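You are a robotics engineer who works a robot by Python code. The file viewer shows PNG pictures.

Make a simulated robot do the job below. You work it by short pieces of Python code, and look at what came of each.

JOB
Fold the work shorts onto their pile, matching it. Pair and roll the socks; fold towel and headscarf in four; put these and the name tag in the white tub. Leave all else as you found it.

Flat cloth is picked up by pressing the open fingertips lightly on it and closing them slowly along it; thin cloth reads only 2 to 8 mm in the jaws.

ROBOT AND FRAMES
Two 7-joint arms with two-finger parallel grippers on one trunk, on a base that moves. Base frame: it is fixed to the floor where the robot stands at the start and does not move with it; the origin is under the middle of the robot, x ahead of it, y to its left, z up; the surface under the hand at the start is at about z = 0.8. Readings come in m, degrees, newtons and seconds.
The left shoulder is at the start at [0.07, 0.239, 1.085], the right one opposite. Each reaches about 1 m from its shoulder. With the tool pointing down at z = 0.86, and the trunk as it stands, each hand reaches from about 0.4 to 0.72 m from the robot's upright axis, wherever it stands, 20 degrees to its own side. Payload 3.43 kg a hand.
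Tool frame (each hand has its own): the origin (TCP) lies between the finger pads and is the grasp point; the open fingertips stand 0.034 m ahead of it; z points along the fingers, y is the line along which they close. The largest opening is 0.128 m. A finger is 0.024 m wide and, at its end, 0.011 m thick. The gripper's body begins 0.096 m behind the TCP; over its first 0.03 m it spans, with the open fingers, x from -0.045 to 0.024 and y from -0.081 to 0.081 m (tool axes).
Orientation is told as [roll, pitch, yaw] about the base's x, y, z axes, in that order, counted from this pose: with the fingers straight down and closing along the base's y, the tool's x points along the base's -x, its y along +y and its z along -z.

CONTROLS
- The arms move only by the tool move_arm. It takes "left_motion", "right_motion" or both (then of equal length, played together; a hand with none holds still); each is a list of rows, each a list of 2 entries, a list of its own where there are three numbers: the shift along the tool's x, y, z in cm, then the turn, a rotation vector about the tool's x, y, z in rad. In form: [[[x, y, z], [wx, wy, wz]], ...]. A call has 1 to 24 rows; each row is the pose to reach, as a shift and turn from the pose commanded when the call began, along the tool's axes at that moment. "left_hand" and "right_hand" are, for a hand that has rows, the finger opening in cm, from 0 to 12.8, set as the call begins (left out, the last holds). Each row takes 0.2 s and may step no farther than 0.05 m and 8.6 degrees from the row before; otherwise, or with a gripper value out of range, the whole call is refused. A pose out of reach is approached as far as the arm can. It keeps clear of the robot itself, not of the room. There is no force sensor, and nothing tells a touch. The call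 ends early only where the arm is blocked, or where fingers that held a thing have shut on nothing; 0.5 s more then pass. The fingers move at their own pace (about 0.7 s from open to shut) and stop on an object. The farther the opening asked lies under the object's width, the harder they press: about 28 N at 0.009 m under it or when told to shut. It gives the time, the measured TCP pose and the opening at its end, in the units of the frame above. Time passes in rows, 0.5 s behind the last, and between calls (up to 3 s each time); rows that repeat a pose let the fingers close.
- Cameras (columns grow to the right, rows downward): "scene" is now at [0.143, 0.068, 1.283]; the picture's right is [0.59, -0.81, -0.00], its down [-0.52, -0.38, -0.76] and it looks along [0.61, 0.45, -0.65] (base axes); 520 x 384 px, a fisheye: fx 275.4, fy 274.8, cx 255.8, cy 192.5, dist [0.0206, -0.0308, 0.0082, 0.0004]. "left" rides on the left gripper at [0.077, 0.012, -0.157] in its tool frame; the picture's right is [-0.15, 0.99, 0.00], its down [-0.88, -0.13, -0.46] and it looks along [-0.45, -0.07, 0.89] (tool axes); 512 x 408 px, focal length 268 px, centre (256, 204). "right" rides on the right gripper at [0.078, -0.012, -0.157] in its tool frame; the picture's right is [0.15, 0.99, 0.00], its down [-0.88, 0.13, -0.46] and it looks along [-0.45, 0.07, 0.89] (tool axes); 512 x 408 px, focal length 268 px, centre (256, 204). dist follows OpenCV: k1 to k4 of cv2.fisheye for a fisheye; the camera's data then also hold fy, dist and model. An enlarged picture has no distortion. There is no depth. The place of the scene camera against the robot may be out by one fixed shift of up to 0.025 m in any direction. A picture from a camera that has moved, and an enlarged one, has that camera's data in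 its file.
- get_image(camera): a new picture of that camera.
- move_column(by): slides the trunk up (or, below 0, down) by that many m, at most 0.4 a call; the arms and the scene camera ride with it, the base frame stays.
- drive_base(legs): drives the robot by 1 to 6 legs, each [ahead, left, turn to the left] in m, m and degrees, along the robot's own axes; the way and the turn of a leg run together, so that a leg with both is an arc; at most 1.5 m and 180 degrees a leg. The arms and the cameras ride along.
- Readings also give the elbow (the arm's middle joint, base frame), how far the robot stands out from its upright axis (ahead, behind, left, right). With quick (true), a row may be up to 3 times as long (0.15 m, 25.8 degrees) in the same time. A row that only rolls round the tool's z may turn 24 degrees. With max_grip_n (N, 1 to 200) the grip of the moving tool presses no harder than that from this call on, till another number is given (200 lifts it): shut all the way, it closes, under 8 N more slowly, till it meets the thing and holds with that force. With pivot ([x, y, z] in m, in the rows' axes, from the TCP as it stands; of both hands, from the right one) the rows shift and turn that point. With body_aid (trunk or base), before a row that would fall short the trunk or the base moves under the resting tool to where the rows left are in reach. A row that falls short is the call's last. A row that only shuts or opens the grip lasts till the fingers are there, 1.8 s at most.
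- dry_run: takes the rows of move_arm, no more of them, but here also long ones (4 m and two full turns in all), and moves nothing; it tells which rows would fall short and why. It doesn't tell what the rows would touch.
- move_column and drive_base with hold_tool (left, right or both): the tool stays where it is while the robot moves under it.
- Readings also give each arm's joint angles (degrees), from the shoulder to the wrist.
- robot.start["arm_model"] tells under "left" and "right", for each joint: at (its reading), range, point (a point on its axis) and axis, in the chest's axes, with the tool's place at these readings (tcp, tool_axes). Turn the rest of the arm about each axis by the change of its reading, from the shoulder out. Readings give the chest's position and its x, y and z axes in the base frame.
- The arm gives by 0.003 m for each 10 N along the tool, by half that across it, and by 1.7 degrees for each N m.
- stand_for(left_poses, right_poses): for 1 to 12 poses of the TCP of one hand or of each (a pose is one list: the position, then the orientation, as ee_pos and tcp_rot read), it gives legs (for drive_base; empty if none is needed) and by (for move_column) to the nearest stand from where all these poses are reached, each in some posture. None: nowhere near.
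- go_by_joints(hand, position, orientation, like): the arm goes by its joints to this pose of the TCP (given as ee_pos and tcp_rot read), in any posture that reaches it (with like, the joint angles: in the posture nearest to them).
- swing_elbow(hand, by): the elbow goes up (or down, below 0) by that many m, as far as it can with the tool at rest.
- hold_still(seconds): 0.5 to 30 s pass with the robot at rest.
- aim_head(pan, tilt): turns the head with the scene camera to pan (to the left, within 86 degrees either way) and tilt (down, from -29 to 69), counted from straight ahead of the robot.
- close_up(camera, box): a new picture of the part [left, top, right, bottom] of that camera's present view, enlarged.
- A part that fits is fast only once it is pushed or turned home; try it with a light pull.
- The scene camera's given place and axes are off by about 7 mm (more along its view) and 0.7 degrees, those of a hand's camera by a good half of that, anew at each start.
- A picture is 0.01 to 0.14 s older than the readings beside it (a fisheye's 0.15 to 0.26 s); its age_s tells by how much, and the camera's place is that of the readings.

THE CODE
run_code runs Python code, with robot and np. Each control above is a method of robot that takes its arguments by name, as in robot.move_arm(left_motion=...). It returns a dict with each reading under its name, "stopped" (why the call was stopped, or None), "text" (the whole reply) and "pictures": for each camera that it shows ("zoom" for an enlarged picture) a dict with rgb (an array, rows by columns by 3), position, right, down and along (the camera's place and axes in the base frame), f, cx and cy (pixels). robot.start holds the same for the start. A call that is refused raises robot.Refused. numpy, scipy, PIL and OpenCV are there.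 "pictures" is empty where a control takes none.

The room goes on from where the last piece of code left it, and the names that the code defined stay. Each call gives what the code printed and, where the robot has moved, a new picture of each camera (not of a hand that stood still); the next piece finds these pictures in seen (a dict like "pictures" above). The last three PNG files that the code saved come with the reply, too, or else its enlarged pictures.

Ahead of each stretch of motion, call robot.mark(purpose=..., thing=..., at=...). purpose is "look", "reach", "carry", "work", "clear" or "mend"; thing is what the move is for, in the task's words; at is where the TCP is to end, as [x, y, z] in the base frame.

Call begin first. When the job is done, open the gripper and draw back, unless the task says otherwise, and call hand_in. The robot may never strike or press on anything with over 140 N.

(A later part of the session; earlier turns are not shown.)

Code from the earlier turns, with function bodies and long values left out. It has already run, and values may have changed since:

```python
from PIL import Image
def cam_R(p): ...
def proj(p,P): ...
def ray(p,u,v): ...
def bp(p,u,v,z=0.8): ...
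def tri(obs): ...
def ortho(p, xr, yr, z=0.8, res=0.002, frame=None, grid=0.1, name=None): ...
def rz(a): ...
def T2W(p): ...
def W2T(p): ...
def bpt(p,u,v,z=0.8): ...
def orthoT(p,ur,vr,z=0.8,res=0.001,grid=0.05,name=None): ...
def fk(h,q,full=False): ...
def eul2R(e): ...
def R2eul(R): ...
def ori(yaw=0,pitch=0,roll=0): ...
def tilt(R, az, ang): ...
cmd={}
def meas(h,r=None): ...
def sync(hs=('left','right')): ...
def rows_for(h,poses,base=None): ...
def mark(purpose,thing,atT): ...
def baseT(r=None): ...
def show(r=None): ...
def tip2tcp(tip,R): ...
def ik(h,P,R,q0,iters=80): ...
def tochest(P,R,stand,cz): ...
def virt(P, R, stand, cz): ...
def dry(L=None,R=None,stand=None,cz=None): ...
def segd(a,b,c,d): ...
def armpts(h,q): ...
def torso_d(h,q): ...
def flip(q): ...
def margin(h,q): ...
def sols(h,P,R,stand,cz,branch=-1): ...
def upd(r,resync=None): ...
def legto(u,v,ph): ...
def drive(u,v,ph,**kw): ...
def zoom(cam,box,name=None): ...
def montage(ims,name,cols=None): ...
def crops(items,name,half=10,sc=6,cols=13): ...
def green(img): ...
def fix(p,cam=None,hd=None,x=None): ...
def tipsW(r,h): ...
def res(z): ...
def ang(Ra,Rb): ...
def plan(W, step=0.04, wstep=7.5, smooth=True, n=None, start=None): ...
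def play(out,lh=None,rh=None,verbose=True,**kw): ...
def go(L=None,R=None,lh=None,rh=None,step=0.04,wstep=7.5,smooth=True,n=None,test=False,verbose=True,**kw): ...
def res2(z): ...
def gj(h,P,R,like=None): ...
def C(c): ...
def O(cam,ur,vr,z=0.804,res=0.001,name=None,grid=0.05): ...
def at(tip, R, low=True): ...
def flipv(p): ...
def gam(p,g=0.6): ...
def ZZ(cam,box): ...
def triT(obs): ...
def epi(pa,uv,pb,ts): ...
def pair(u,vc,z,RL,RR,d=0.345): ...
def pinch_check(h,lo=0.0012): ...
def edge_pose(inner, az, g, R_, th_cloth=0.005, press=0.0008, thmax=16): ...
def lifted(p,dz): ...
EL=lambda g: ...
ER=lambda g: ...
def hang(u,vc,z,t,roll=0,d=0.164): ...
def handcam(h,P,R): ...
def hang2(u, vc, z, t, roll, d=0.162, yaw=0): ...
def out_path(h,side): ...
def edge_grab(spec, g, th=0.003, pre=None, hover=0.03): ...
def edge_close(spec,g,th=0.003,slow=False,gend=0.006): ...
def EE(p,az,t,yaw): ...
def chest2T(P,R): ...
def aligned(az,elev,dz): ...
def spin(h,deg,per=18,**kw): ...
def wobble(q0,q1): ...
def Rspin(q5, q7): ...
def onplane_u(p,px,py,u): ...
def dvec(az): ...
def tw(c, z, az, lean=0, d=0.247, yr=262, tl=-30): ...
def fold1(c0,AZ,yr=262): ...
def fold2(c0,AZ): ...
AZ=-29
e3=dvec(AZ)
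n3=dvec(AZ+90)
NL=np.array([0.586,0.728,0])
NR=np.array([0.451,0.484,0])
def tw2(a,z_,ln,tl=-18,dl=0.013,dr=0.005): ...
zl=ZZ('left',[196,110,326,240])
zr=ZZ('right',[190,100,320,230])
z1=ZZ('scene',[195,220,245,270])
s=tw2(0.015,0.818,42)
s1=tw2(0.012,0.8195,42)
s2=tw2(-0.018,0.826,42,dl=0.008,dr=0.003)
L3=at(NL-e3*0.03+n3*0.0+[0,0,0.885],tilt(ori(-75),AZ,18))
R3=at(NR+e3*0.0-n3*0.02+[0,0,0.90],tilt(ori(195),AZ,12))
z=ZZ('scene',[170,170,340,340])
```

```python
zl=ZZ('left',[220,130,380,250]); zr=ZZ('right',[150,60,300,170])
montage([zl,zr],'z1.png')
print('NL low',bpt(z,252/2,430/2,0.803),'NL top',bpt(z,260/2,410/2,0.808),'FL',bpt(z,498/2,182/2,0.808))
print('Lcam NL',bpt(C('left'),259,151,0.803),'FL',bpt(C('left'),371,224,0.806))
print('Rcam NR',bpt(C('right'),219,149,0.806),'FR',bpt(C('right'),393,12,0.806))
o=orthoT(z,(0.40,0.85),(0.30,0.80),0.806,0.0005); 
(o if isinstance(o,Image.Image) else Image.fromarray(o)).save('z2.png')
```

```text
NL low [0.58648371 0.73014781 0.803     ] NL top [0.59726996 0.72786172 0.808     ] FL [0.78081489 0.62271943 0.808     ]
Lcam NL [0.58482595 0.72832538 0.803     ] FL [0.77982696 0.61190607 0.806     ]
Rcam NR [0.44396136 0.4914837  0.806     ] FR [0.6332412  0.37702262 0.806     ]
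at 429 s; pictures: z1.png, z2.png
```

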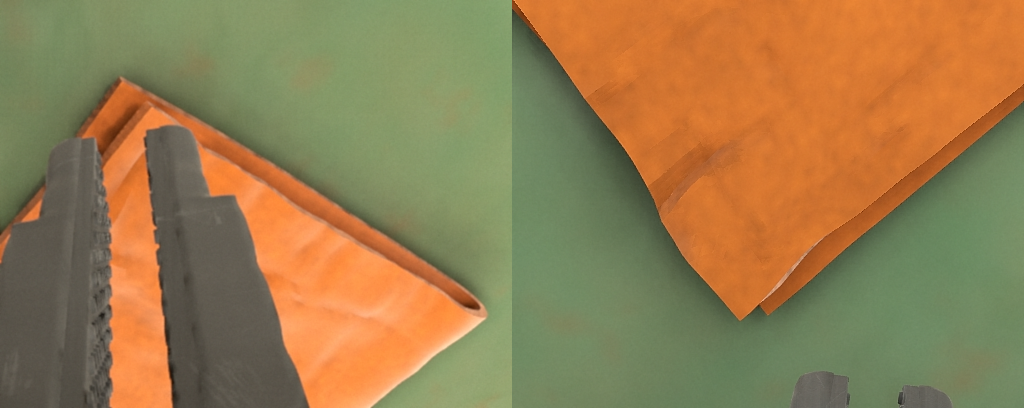

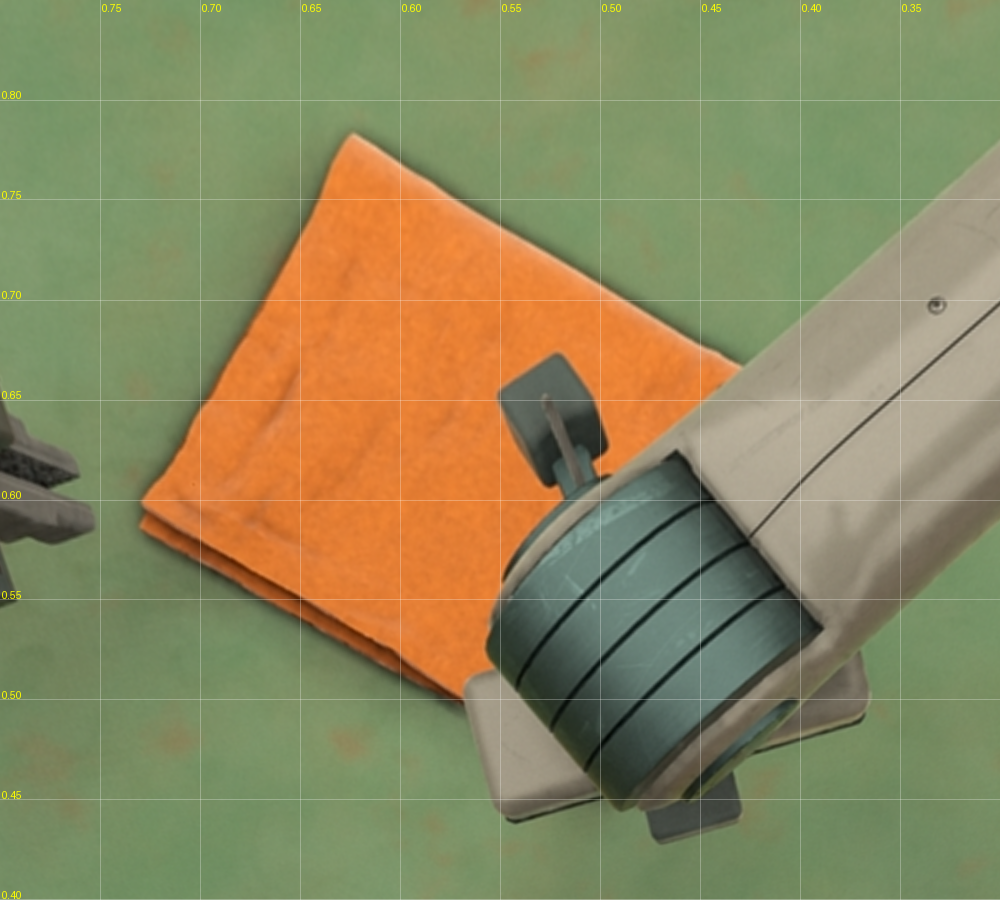

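```python
AZ=-30.3; e3=dvec(AZ); n3=dvec(AZ+90)
NL=np.array([0.586,0.729,0]); NR=np.array([0.447,0.488,0])
RLn=tilt(ori(AZ),AZ,12); RRf=tilt(ori(AZ+180),AZ,0)
aL,aR=0.030,0.197
spec={'left':((NL+e3*aL-n3*0.018)[:2],AZ-90,RLn),'right':((NL+e3*aR-n3*0.016)[:2],AZ-90,RRf)}
def fl(s,z_,ln):
    return (at(NL+e3*aL-n3*s+[0,0,z_],tilt(RLn,AZ+90,ln)),at(NL+e3*aR-n3*s+[0,0,z_],tilt(RRf,AZ+90,ln)))
g=0.036
Wg=edge_grab(spec,g,0.005,pre={'left':[lifted(edge_pose(*spec['left'][:2],g,RLn),0.07)],'right':[at((0.66,0.53,0.90),ori(165))]})
for h in Wg: Wg[h]=Wg[h]+[edge_pose(*spec[h][:2],0.012,spec[h][2],0.005)]
fs=[fl(0.03,0.85,-8),fl(0.09,0.905,5),fl(0.17,0.905,20),fl(0.235,0.86,32),fl(0.262,0.825,38)]
o=go(L=Wg['left']+[x[0] for x in fs],R=Wg['right']+[x[1] for x in fs],test=True)
o=go(L=Wg['left'],R=Wg['right'],test=True)
for h in Wg: print(h,Wg[h][-1][0],R2eul(Wg[h][-1][1]))
```

```text
25 rows: right hand would fall short: row 14 (row 14: the arm is stretched; short by 0.002 m and 4.0 degrees; another posture of the arm reaches the last pose; with body_aid the robot looks for a place from which the rows are in reach)
15 rows: right hand would fall short: row 15 (row 15: the arm is stretched; short by 0.004 m and 5.0 degrees; the last pose is in reach with the trunk moved by -0.05 m; with body_aid the robot looks for a place from which the rows are in reach)
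left [0.60405304 0.71444364 0.83520585] [-15.58199271 -11.57107565 -27.09844313]
right [0.75545114 0.62851663 0.83592265] [ 15.25752329   0.         149.7       ]
at 429 s; pictures: scene
```

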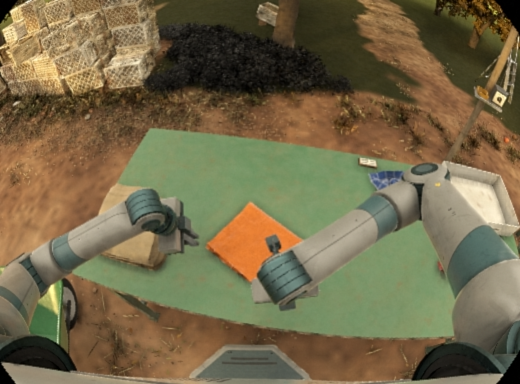

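```python
pL=edge_pose(*spec['left'][:2],g,RLn,0.005); pR=edge_pose(*spec['right'][:2],g,RRf,0.005)
mark('reach','towel',pR[0])
go(L=[lifted(pL,0.09)],R=[lifted(pR,0.09)],lh=g*100,rh=g*100,verbose=False)
upd(robot.move_column(by=-0.06),('left','right')); show()
zl=ZZ('left',[176,110,336,240]); zr=ZZ('right',[176,110,336,240]); montage([zl,zr],'z1.png')
print(dry([pL,edge_pose(*spec['left'][:2],0.012,RLn,0.005)]+[x[0] for x in fs],[pR,edge_pose(*spec['right'][:2],0.012,RRf,0.005)]+[x[1] for x in fs]))
```

```text
left T [0.607  0.7201 0.8664] rpy [ -6.9 -12.2 -29. ] gap 0.0357 err [0. 0. 0.] q [31.3, 27.6, -45.3, 107.1, 46.9, -94.2, 11.6] elb [0.31 0.96 1.02]
right T [0.761  0.6343 0.8665] rpy [  6.9   0.  149.6] gap 0.0357 err [0. 0. 0.] q [69.4, 0.0, -90.5, 50.9, 74.3, -83.5, -86.5] elb [0.6  0.38 1.19]
base [ 0.097  0.503 10.15 ] chest z 1.3405 head [0.0, 52.0] t 432.7 stopped None
every row is in reach
at 433 s; pictures: scene, right, left, z1.png
```

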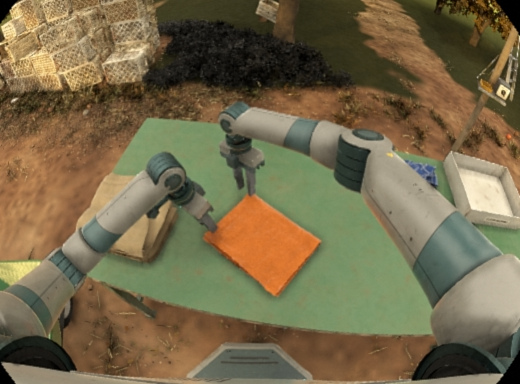

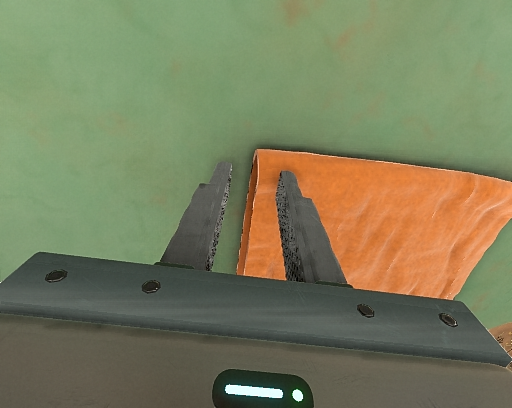

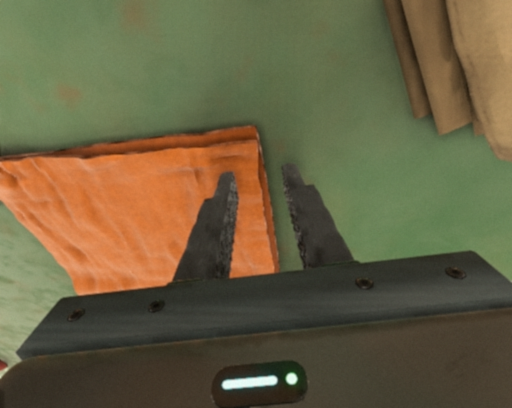

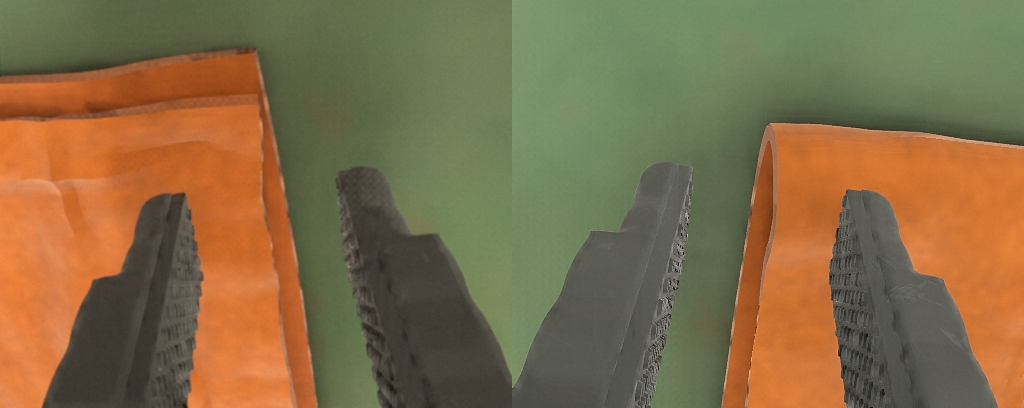

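```python
go(L=[pL+(0.012,)],R=[pR+(0.012,)],verbose=False)
edge_close(spec,g,0.005,slow=True)
zl=ZZ('left',[176,110,336,240]); zr=ZZ('right',[176,110,336,240]); montage([zl,zr],'z1.png')
```

```text
left T [0.605  0.7144 0.8391] rpy [-15.4 -11.7 -26.9] gap 0.0063 err [ 1.  -0.   3.9] q [29.5, 27.0, -43.0, 100.4, 53.6, -89.7, 7.1] elb [0.3  0.96 1.01]
right T [0.7558 0.6297 0.8385] rpy [ 15.1  -0.2 149.8] gap 0.0076 err [0.4 1.2 2.6] q [67.4, -9.3, -91.6, 31.0, 74.6, -87.0, -96.5] elb [0.57 0.45 1.18]
base [ 0.097  0.503 10.15 ] chest z 1.3406 head [0.0, 52.0] t 437.1 stopped None
left gap 0.0063
right gap 0.0076
at 437 s; pictures: scene, right, left, z1.png
```

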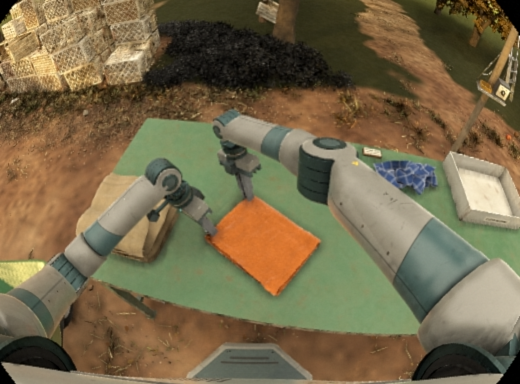

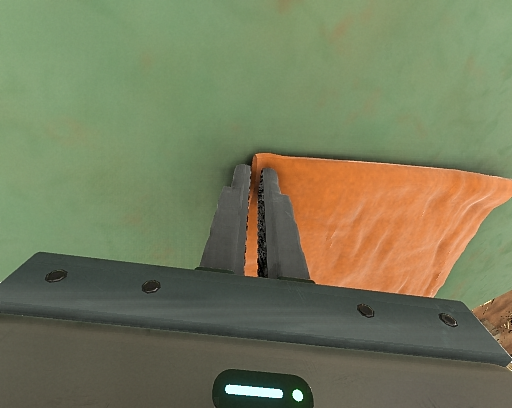

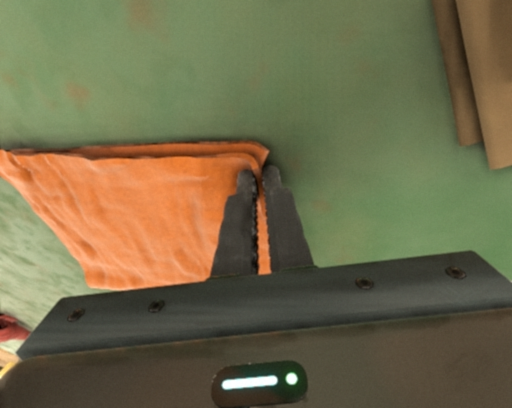

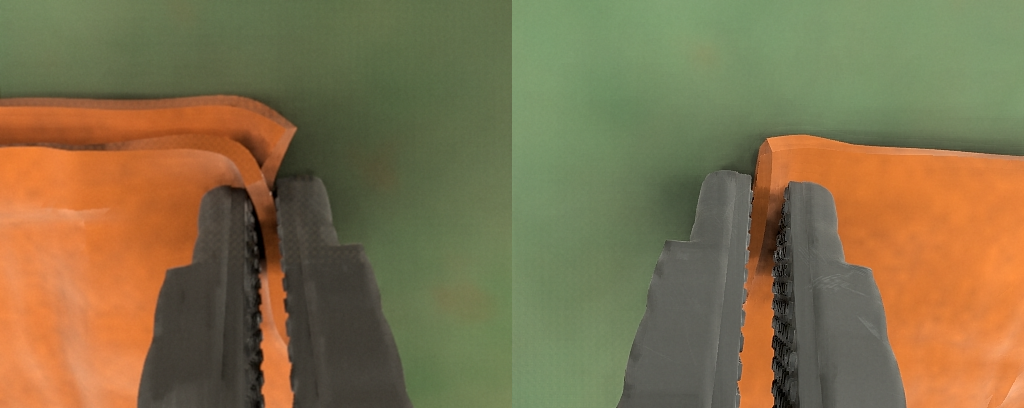

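```python
mark('work','towel',fs[-1][0][0])
fs=[fl(0.032,0.84,-10),fl(0.085,0.895,2)]
go(L=[x[0] for x in fs],R=[x[1] for x in fs],step=0.025)
zl=ZZ('left',[156,60,356,240]); zr=ZZ('right',[156,60,356,240]); z=ZZ('scene',[190,170,340,320]); montage([zl,zr,z],'z1.png')
```

```text
left T [0.5626 0.6429 0.927 ] rpy [  2.  -11.8 -30.6] gap 0.0038 err [ 0.3 -0.2 -1.2] q [39.2, 23.1, -59.6, 121.3, 41.3, -106.1, 32.6] elb [0.36 0.94 1.04]
right T [0.7117 0.5556 0.928 ] rpy [ -1.9   0.  149.8] gap 0.0042 err [-0.9  0.4 -1. ] q [70.5, 21.1, -87.8, 89.9, 71.0, -83.3, -70.4] elb [0.61 0.22 1.2 ]
base [ 0.097  0.503 10.15 ] chest z 1.3406 head [0.0, 52.0] t 439.5 stopped None
at 440 s; pictures: scene, right, left, z1.png
```

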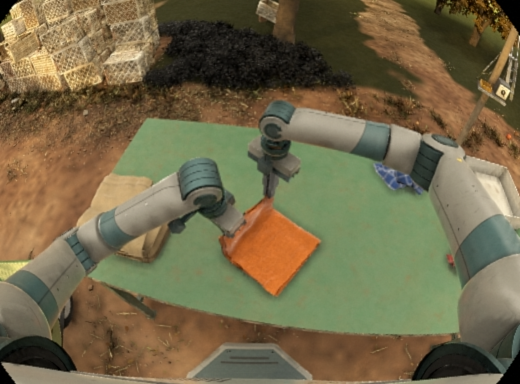

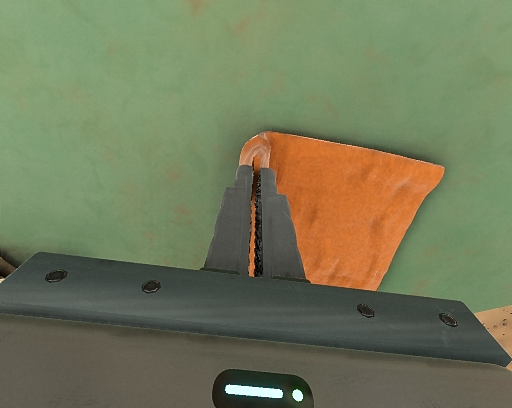

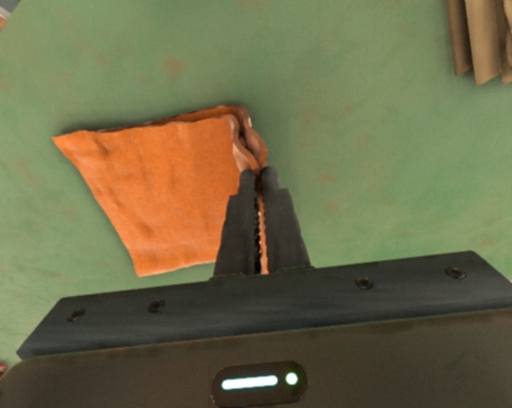

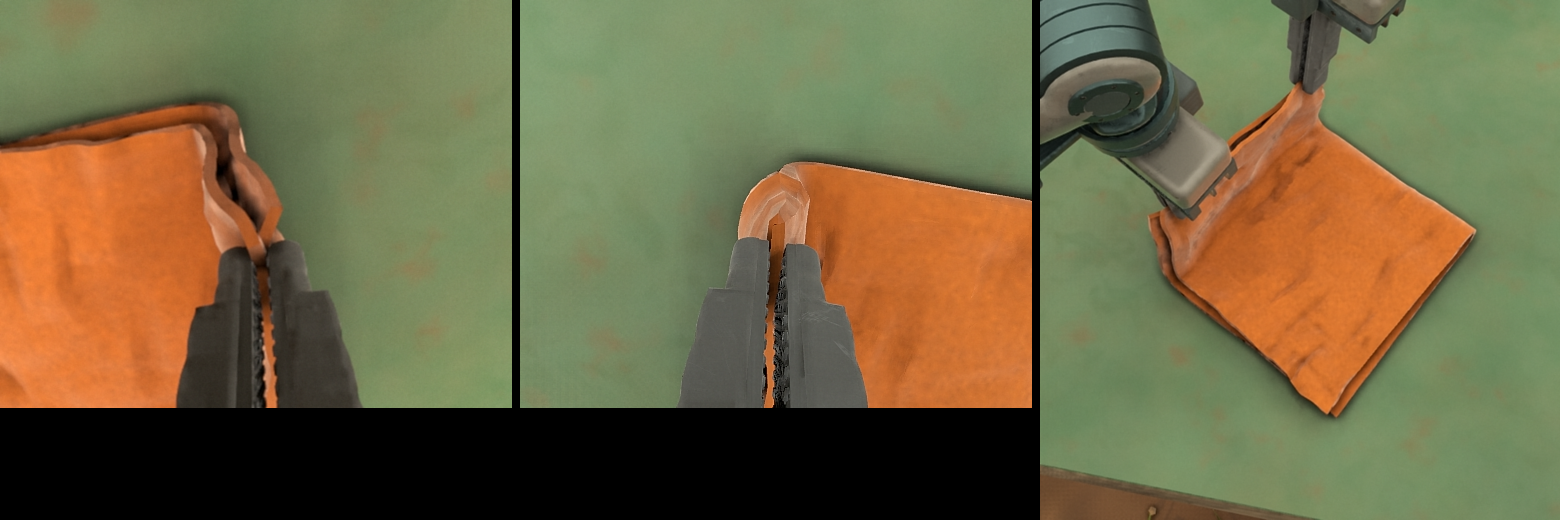

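```python
NR2=bpt(z,(1336-1040),417,0.803); FR2=bpt(z,(1476-1040),232,0.804); print(NR2,FR2,(NL-NR2)@n3,(NL-FR2)@n3,(NR2-NL)@e3,(FR2-NL)@e3)
fs=[fl(0.155,0.905,18),fl(0.225,0.865,32),fl(0.262,0.829,40)]
go(L=[x[0] for x in fs],R=[x[1] for x in fs],step=0.025)
zl=ZZ('left',[156,60,356,240]); zr=ZZ('right',[156,60,356,240]); z=ZZ('scene',[200,180,350,330]); montage([zl,zr,z],'z1.png')
```

```text
[0.45397768 0.48903097 0.803     ] [0.64072414 0.38286472 0.804     ] 0.27379709763295623 0.27124182297412663 0.00708351748207327 0.22188338520693224
left T [0.4634 0.4718 0.853 ] rpy [ 40.6  -8.7 -38.2] gap 0.0038 err [ 0.5 -1.  -1.5] q [61.0, -17.1, -122.4, 101.8, 44.6, -115.3, 84.9] elb [0.49 0.66 1.13]
right T [0.6114 0.3832 0.8536] rpy [-40.    0.  149.8] gap 0.0027 err [-1.5 -1.4 -1.4] q [40.9, 60.0, -83.4, 120.0, 31.6, -34.4, -63.0] elb [ 0.43 -0.04  1.16]
base [ 0.097  0.503 10.15 ] chest z 1.3411 head [0.0, 52.0] t 442.3 stopped None
at 442 s; pictures: scene, right, left, z1.png
```

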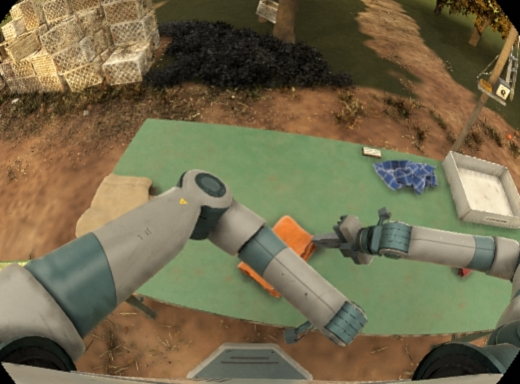

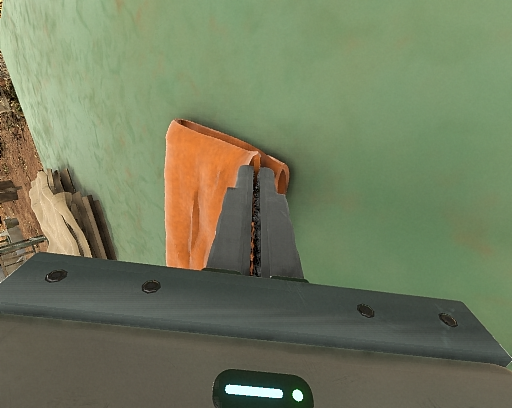

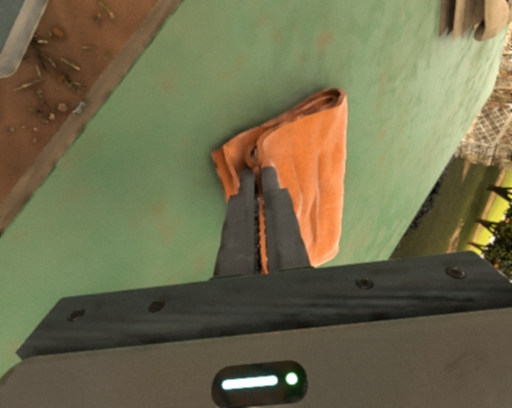

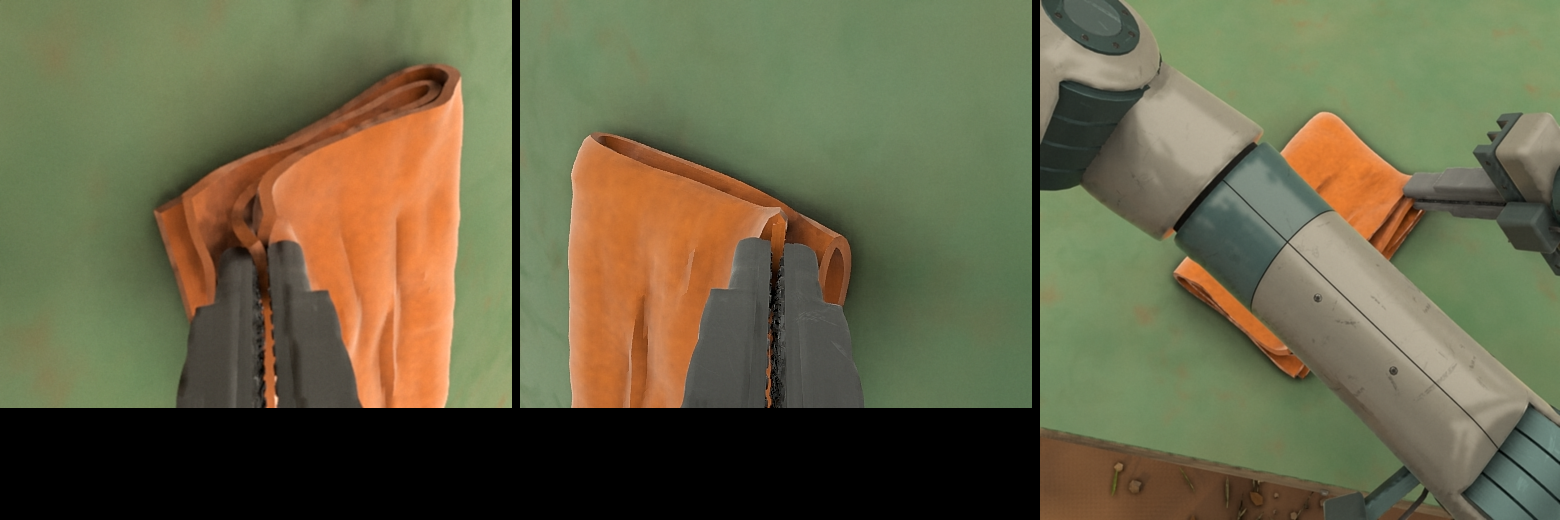

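```python
s=fl(0.267,0.823,42); go(L=[s[0]],R=[s[1]],verbose=False)
mark('clear','towel',(0.50,0.50,1.0))
s1=fl(0.270,0.8245,42); s2=fl(0.298,0.830,42)
play({'left':[s1[0],s1[0]],'right':[s1[1],s1[1]]},lh=1.3,rh=1.3,verbose=False)
L3=at((0.45,0.47,0.90),tilt(RLn,AZ+90,22)); R3=at((0.60,0.33,0.90),tilt(ori(135),AZ+90,22))
L4=at((0.50,0.70,1.03),ori(-20,-12)); R4=at((0.60,0.25,1.03),ori(95,-5))
go(L=[s2[0]+(0.016,),L3,L4],R=[s2[1]+(0.016,),R3,R4])
z=ZZ('scene',[210,190,350,320]); Image.fromarray(z['rgb']).resize((1040,1040),Image.LANCZOS).save('z1.png')
```

```text
!! clock: 445.5
left_ee_pos: [0.2412, 0.596, 0.8494]
left_tcp_rot: [42.7, -8.5, -15.6]
left_finger_gap: 0.0128
left_joint angles: [61.0, -21.3, -125.0, 98.6, 47.3, -115.4, 86.9]
left_elbow: [0.198, 0.767, 1.135]
left hand out of reach, approached as far as the arm can: row 1 (row 1: the arm would meet the robot's body; short by 0.007 m and 0.0 degrees)
right_ee_pos: [0.4092, 0.5684, 0.8496]
right_tcp_rot: [-42.4, -0.3, 172.7]
right_finger_gap: 0.0126
right_joint angles: [37.3, 63.1, -82.4, 120.6, 28.3, -29.2, -62.1]
right_elbow: [0.399, 0.104, 1.166]
left joints allow a turn about the tool's z of
left T [0.4537 0.4556 0.8494] rpy [ 42.7  -8.5 -38.5] gap 0.0128 err [ -39.6 -246.9 -213.9] q [61.0, -21.3, -125.0, 98.6, 47.3, -115.4, 86.9] elb [0.48 0.63 1.14]
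right T [0.5978 0.3649 0.8496] rpy [-42.4  -0.3 149.8] gap 0.0126 err [  -2.4  117.8 -214.3] q [37.3, 63.1, -82.4, 120.6, 28.3, -29.2, -62.1] elb [ 0.41 -0.06  1.17]
base [ 0.097  0.503 10.15 ] chest z 1.3399 head [0.0, 52.0] t 445.5 stopped None
Traceback (most recent call last):
  File "code145", line 7, in <module>
    go(L=[s2[0]+(0.016,),L3,L4],R=[s2[1]+(0.016,),R3,R4])
    ~~^^^^^^^^^^^^^^^^^^^^^^^^^^^^^^^^^^^^^^^^^^^^^^^^^^^
  File "code14", line 53, in go
    return play(out,lh,rh,verbose,**kw)
  File "code14", line 42, in play
    print('!!',r['text'][:600]); show(); raise RuntimeError('move fell short or was stopped')
                                         ^^^^^^^^^^^^^^^^^^^^^^^^^^^^^^^^^^^^^^^^^^^^^^^^^^^^
RuntimeError: move fell short or was stopped
at 446 s; pictures: scene, right, left
```

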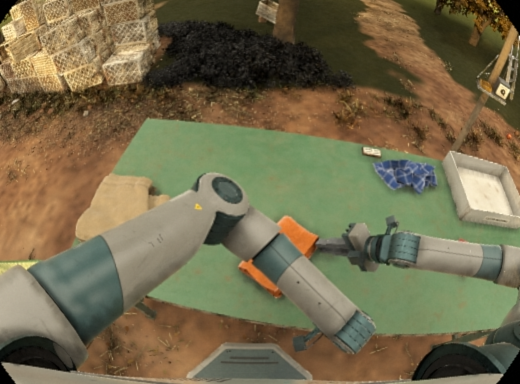

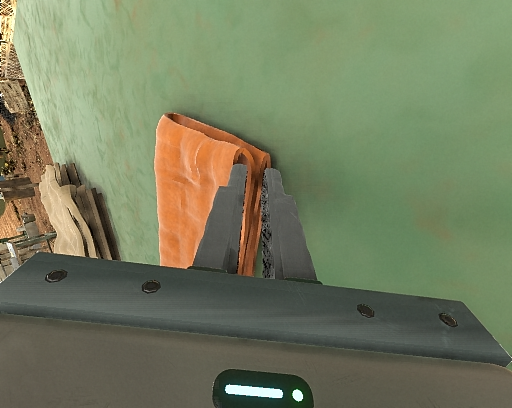

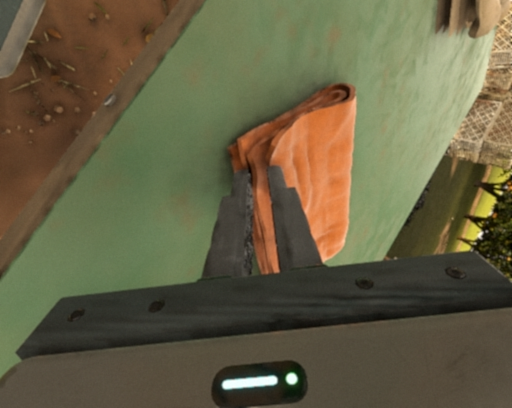

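```python
sync()
L2=at((0.462,0.470,0.85),tilt(RLn,AZ+90,33)); R2=at((0.603,0.37,0.85),tilt(RRf,AZ+90,36))
L3=at((0.47,0.52,0.93),tilt(RLn,AZ+90,15)); R3=at((0.60,0.33,0.93),tilt(ori(130),AZ+90,22))
print(dry([L2,L3,L4],[R2,R3,R4]))
t=dry([L2,L3,L4],[R2,R3,R4])
if t.startswith('every'):
    go(L=[L2,L3,L4],R=[R2,R3,R4])
    z=ZZ('scene',[210,190,350,320]); Image.fromarray(z['rgb']).resize((1040,1040),Image.LANCZOS).save('z1.png')
```

```text
every row is in reach
left T [0.4921 0.7033 1.0625] rpy [ -0.4 -12.1 -19.8] gap 0.0128 err [-1.2  0.9 -0.8] q [85.8, 40.2, -94.8, 141.7, 70.5, -83.8, 72.5] elb [0.42 1.06 1.31]
right T [0.5994 0.2493 1.0654] rpy [-0.2 -4.7 95.1] gap 0.0126 err [-0.9  2.3  1.5] q [69.8, 69.0, -72.4, 129.5, 85.4, -89.0, -25.6] elb [ 0.45 -0.07  1.29]
base [ 0.097  0.503 10.15 ] chest z 1.3392 head [0.0, 52.0] t 449.0 stopped None
at 449 s; pictures: scene, right, left, z1.png
```

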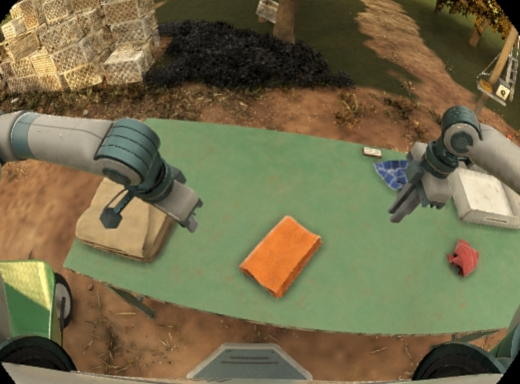

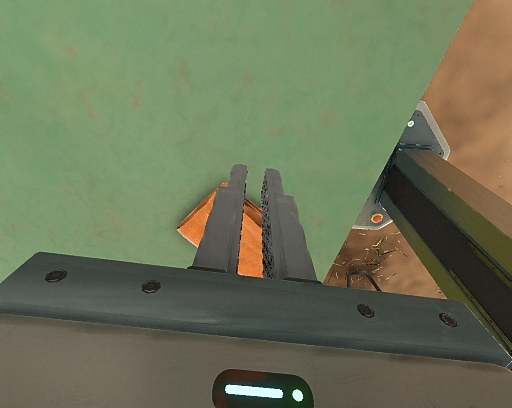

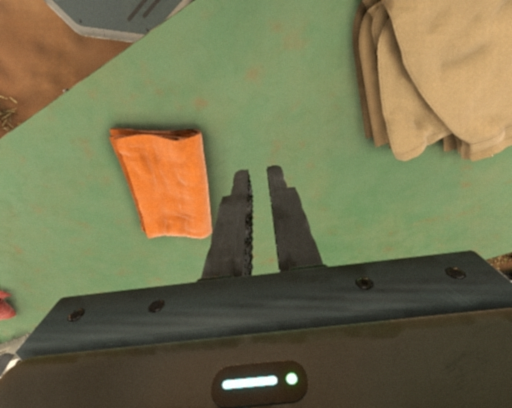

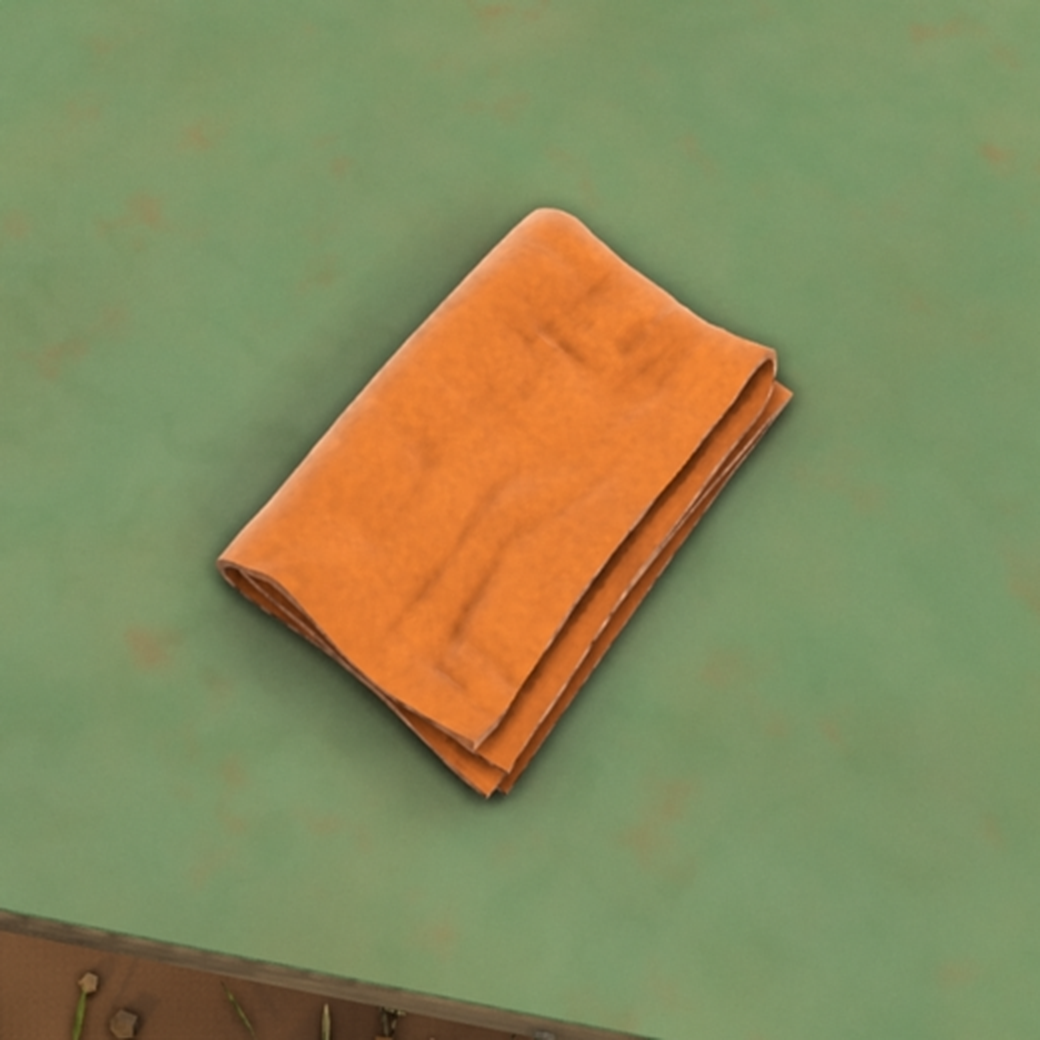

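```python
TW=[bpt(z,x/2,y/2,0.812) for x,y in((218,563),(545,207),(790,392),(490,795))]; print(np.round(TW,3))
mark('reach','headscarf',(0.62,0.2,1.06))
drive(0.185,0.05,0); show()
z=ZZ('scene',[200,110,320,210]); Image.fromarray(z['rgb']).resize((1040,1040),Image.LANCZOS).save('z1.png')
```

```text
[[0.515 0.604 0.812]
 [0.706 0.493 0.812]
 [0.633 0.38  0.812]
 [0.446 0.485 0.812]]
left T [0.6096 0.1799 1.0628] rpy [ -0.2 -12.  -30. ] gap 0.0128 err [0. 0. 0.] q [85.9, 40.1, -94.8, 141.7, 70.6, -84.0, 72.7] elb [0.6  0.54 1.31]
right T [ 0.6338 -0.2866  1.0643] rpy [-0.1 -4.8 84.9] gap 0.0126 err [0. 0. 0.] q [69.7, 69.1, -72.4, 129.5, 85.3, -89.0, -25.7] elb [ 0.43 -0.58  1.29]
base [ 0.184  0.056 -0.05 ] chest z 1.3392 head [0.0, 52.0] t 452.2 stopped None
at 452 s; pictures: scene, right, left, z1.png
```

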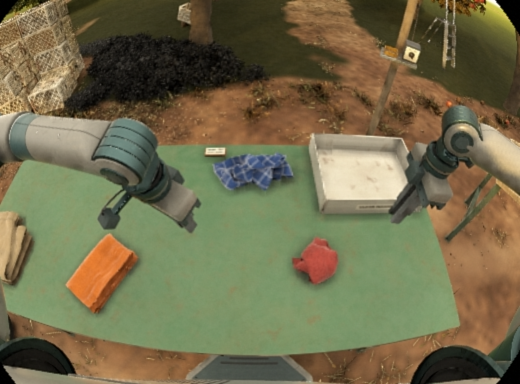

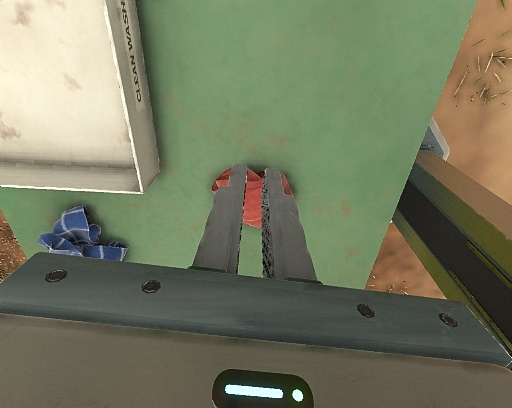

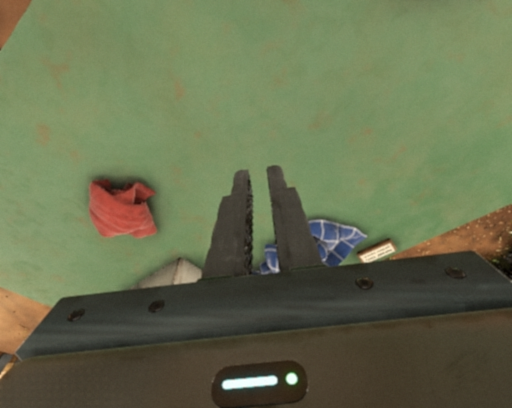

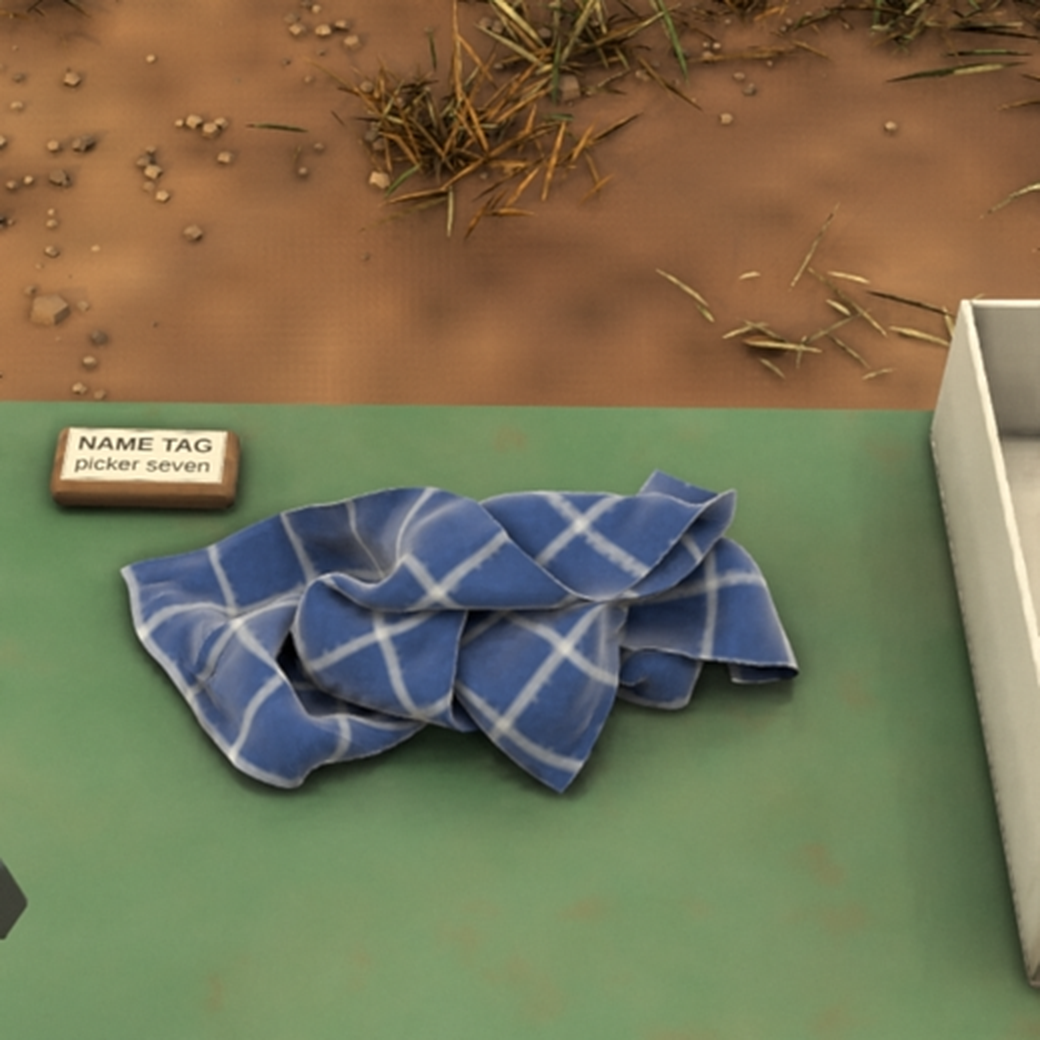

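```python
z=ZZ('scene',[208,128,298,218]); Image.fromarray(gam(z['rgb']) if False else z['rgb']).resize((1300,1300),Image.LANCZOS).save('z1.png')
zr=ZZ('right',[25,190,140,275]); zl=ZZ('left',[250,200,400,285])
montage([Image.fromarray(a['rgb']).resize((900,717),Image.LANCZOS) for a in(zr,zl)],'z2.png')
o=orthoT(z,(0.84,1.11),(-0.12,0.25),0.808,0.0003); (o if isinstance(o,Image.Image) else Image.fromarray(o)).save('z3.png')
```

```text
at 452 s; pictures: z1.png, z2.png, z3.png
```

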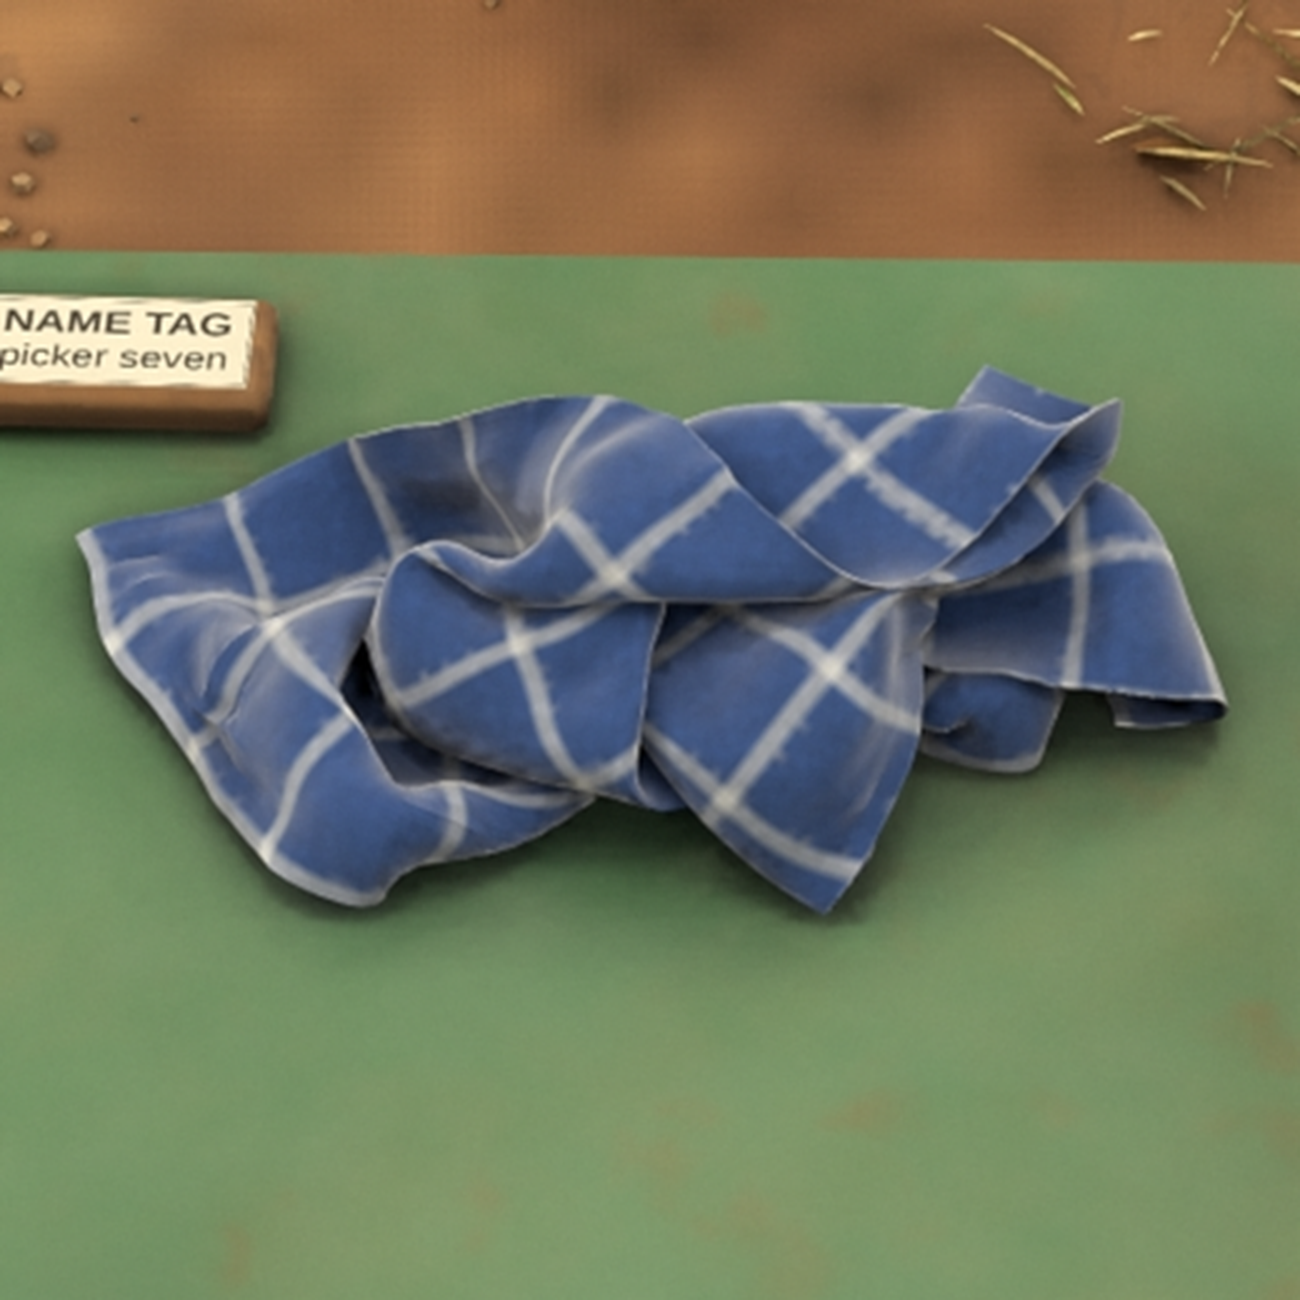

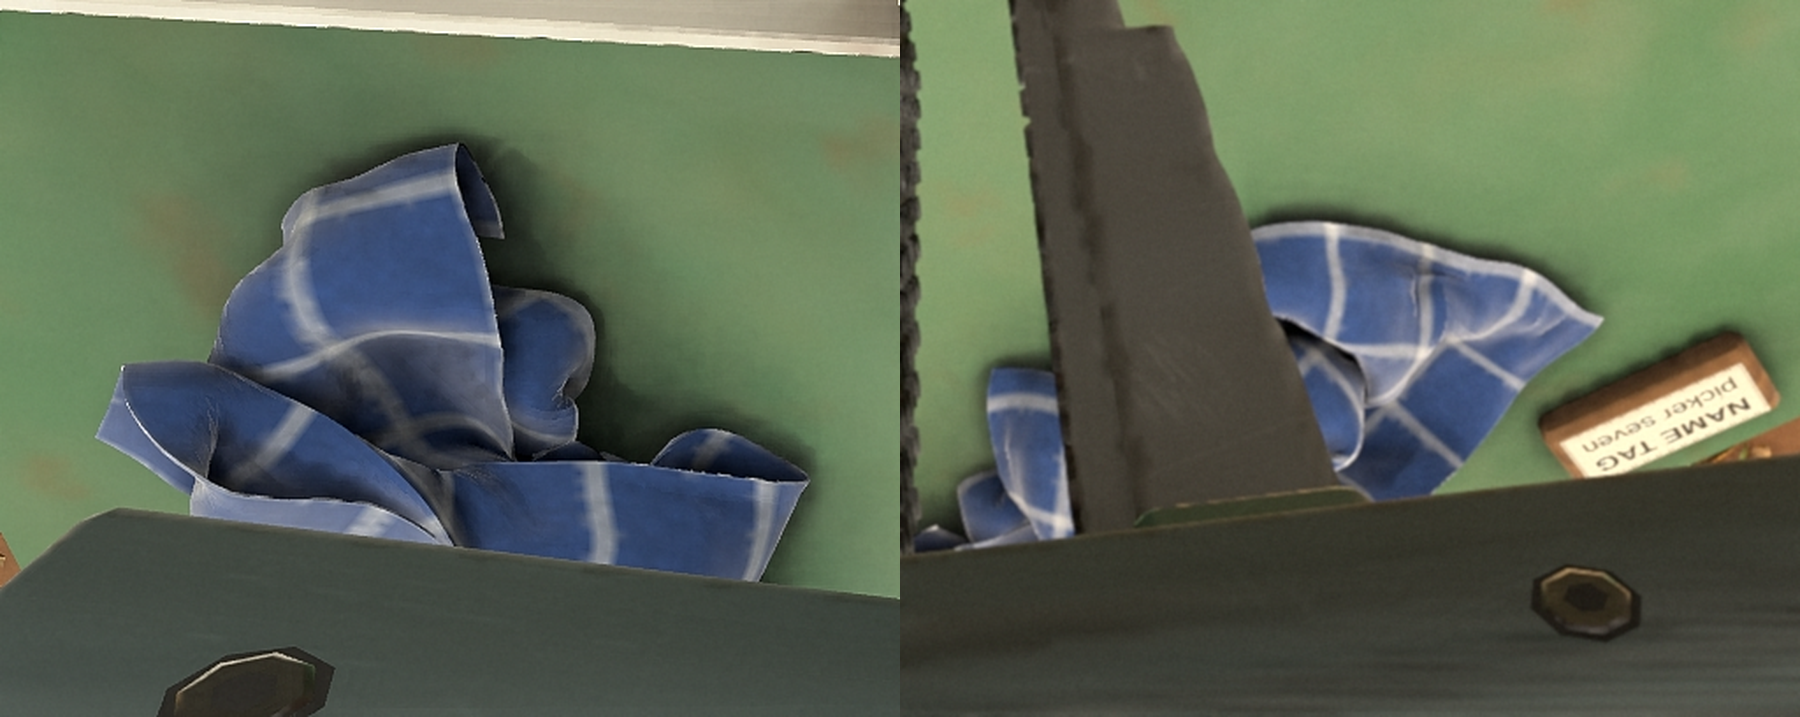

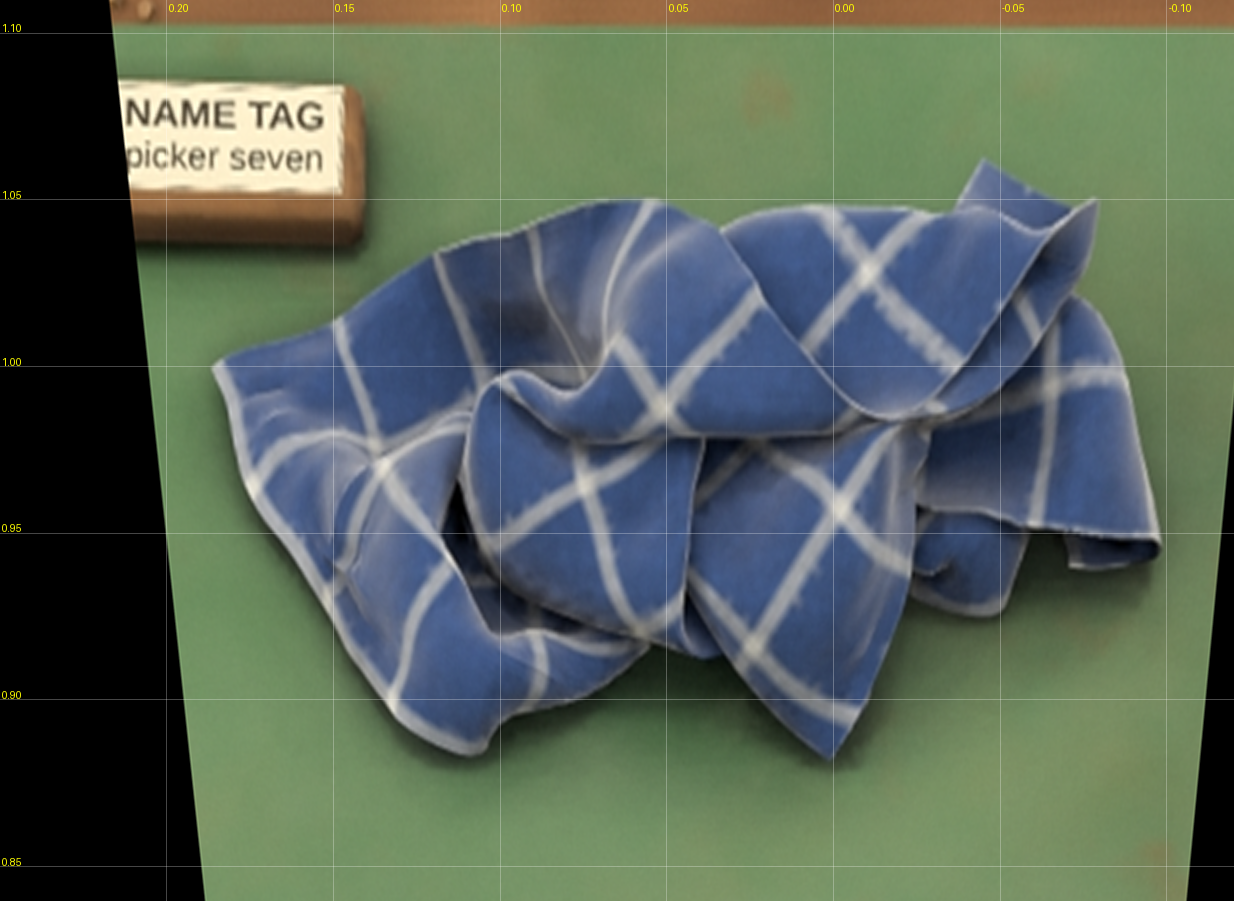

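```python
zr_=zr
print('B',triT([(z,1122/2.5,400/2.5),(zr,123*512/900,365*512/900)]),'D',triT([(z,985/2.5,368/2.5),(zr,97*512/900,437*512/900)]),'C',triT([(z,1118/2.5,725/2.5),(zr,503*512/900,237*512/900)]),'near',triT([(z,825/2.5,912/2.5),(zr,808*512/900,483*512/900)]))
print('A',triT([(z,78/2.5,535/2.5),(zl,(1603-900)*512/900,320*512/900)]),bpt(z,78/2.5,535/2.5,0.802))
RA=tilt(ori(20),20,15); RB=tilt(ori(20),10,25)
for cz in(1.34,1.29,1.25):
    print(cz,dry([at((0.99,0.18,0.90),RA),at((0.99,0.18,0.80),RA)],[at((1.0,-0.08,0.95),RB),at((1.02,-0.07,0.82),RB)],baseT(),cz)[:420])
```

```text
B (array([ 0.995 , -0.071 ,  0.8586]), 10.2) D (array([ 1.0186, -0.04  ,  0.8473]), 6.0) C (array([ 0.9395, -0.0719,  0.8053]), 5.2) near (array([8.803e-01, 5.000e-04, 8.074e-01]), 4.6)
A (array([0.9995, 0.1854, 0.8072]), 1.1) [1.00516795 0.18697286 0.802     ]
1.34 every row is in reach
1.29 every row is in reach
1.25 every row is in reach
at 452 s; pictures: scene
```

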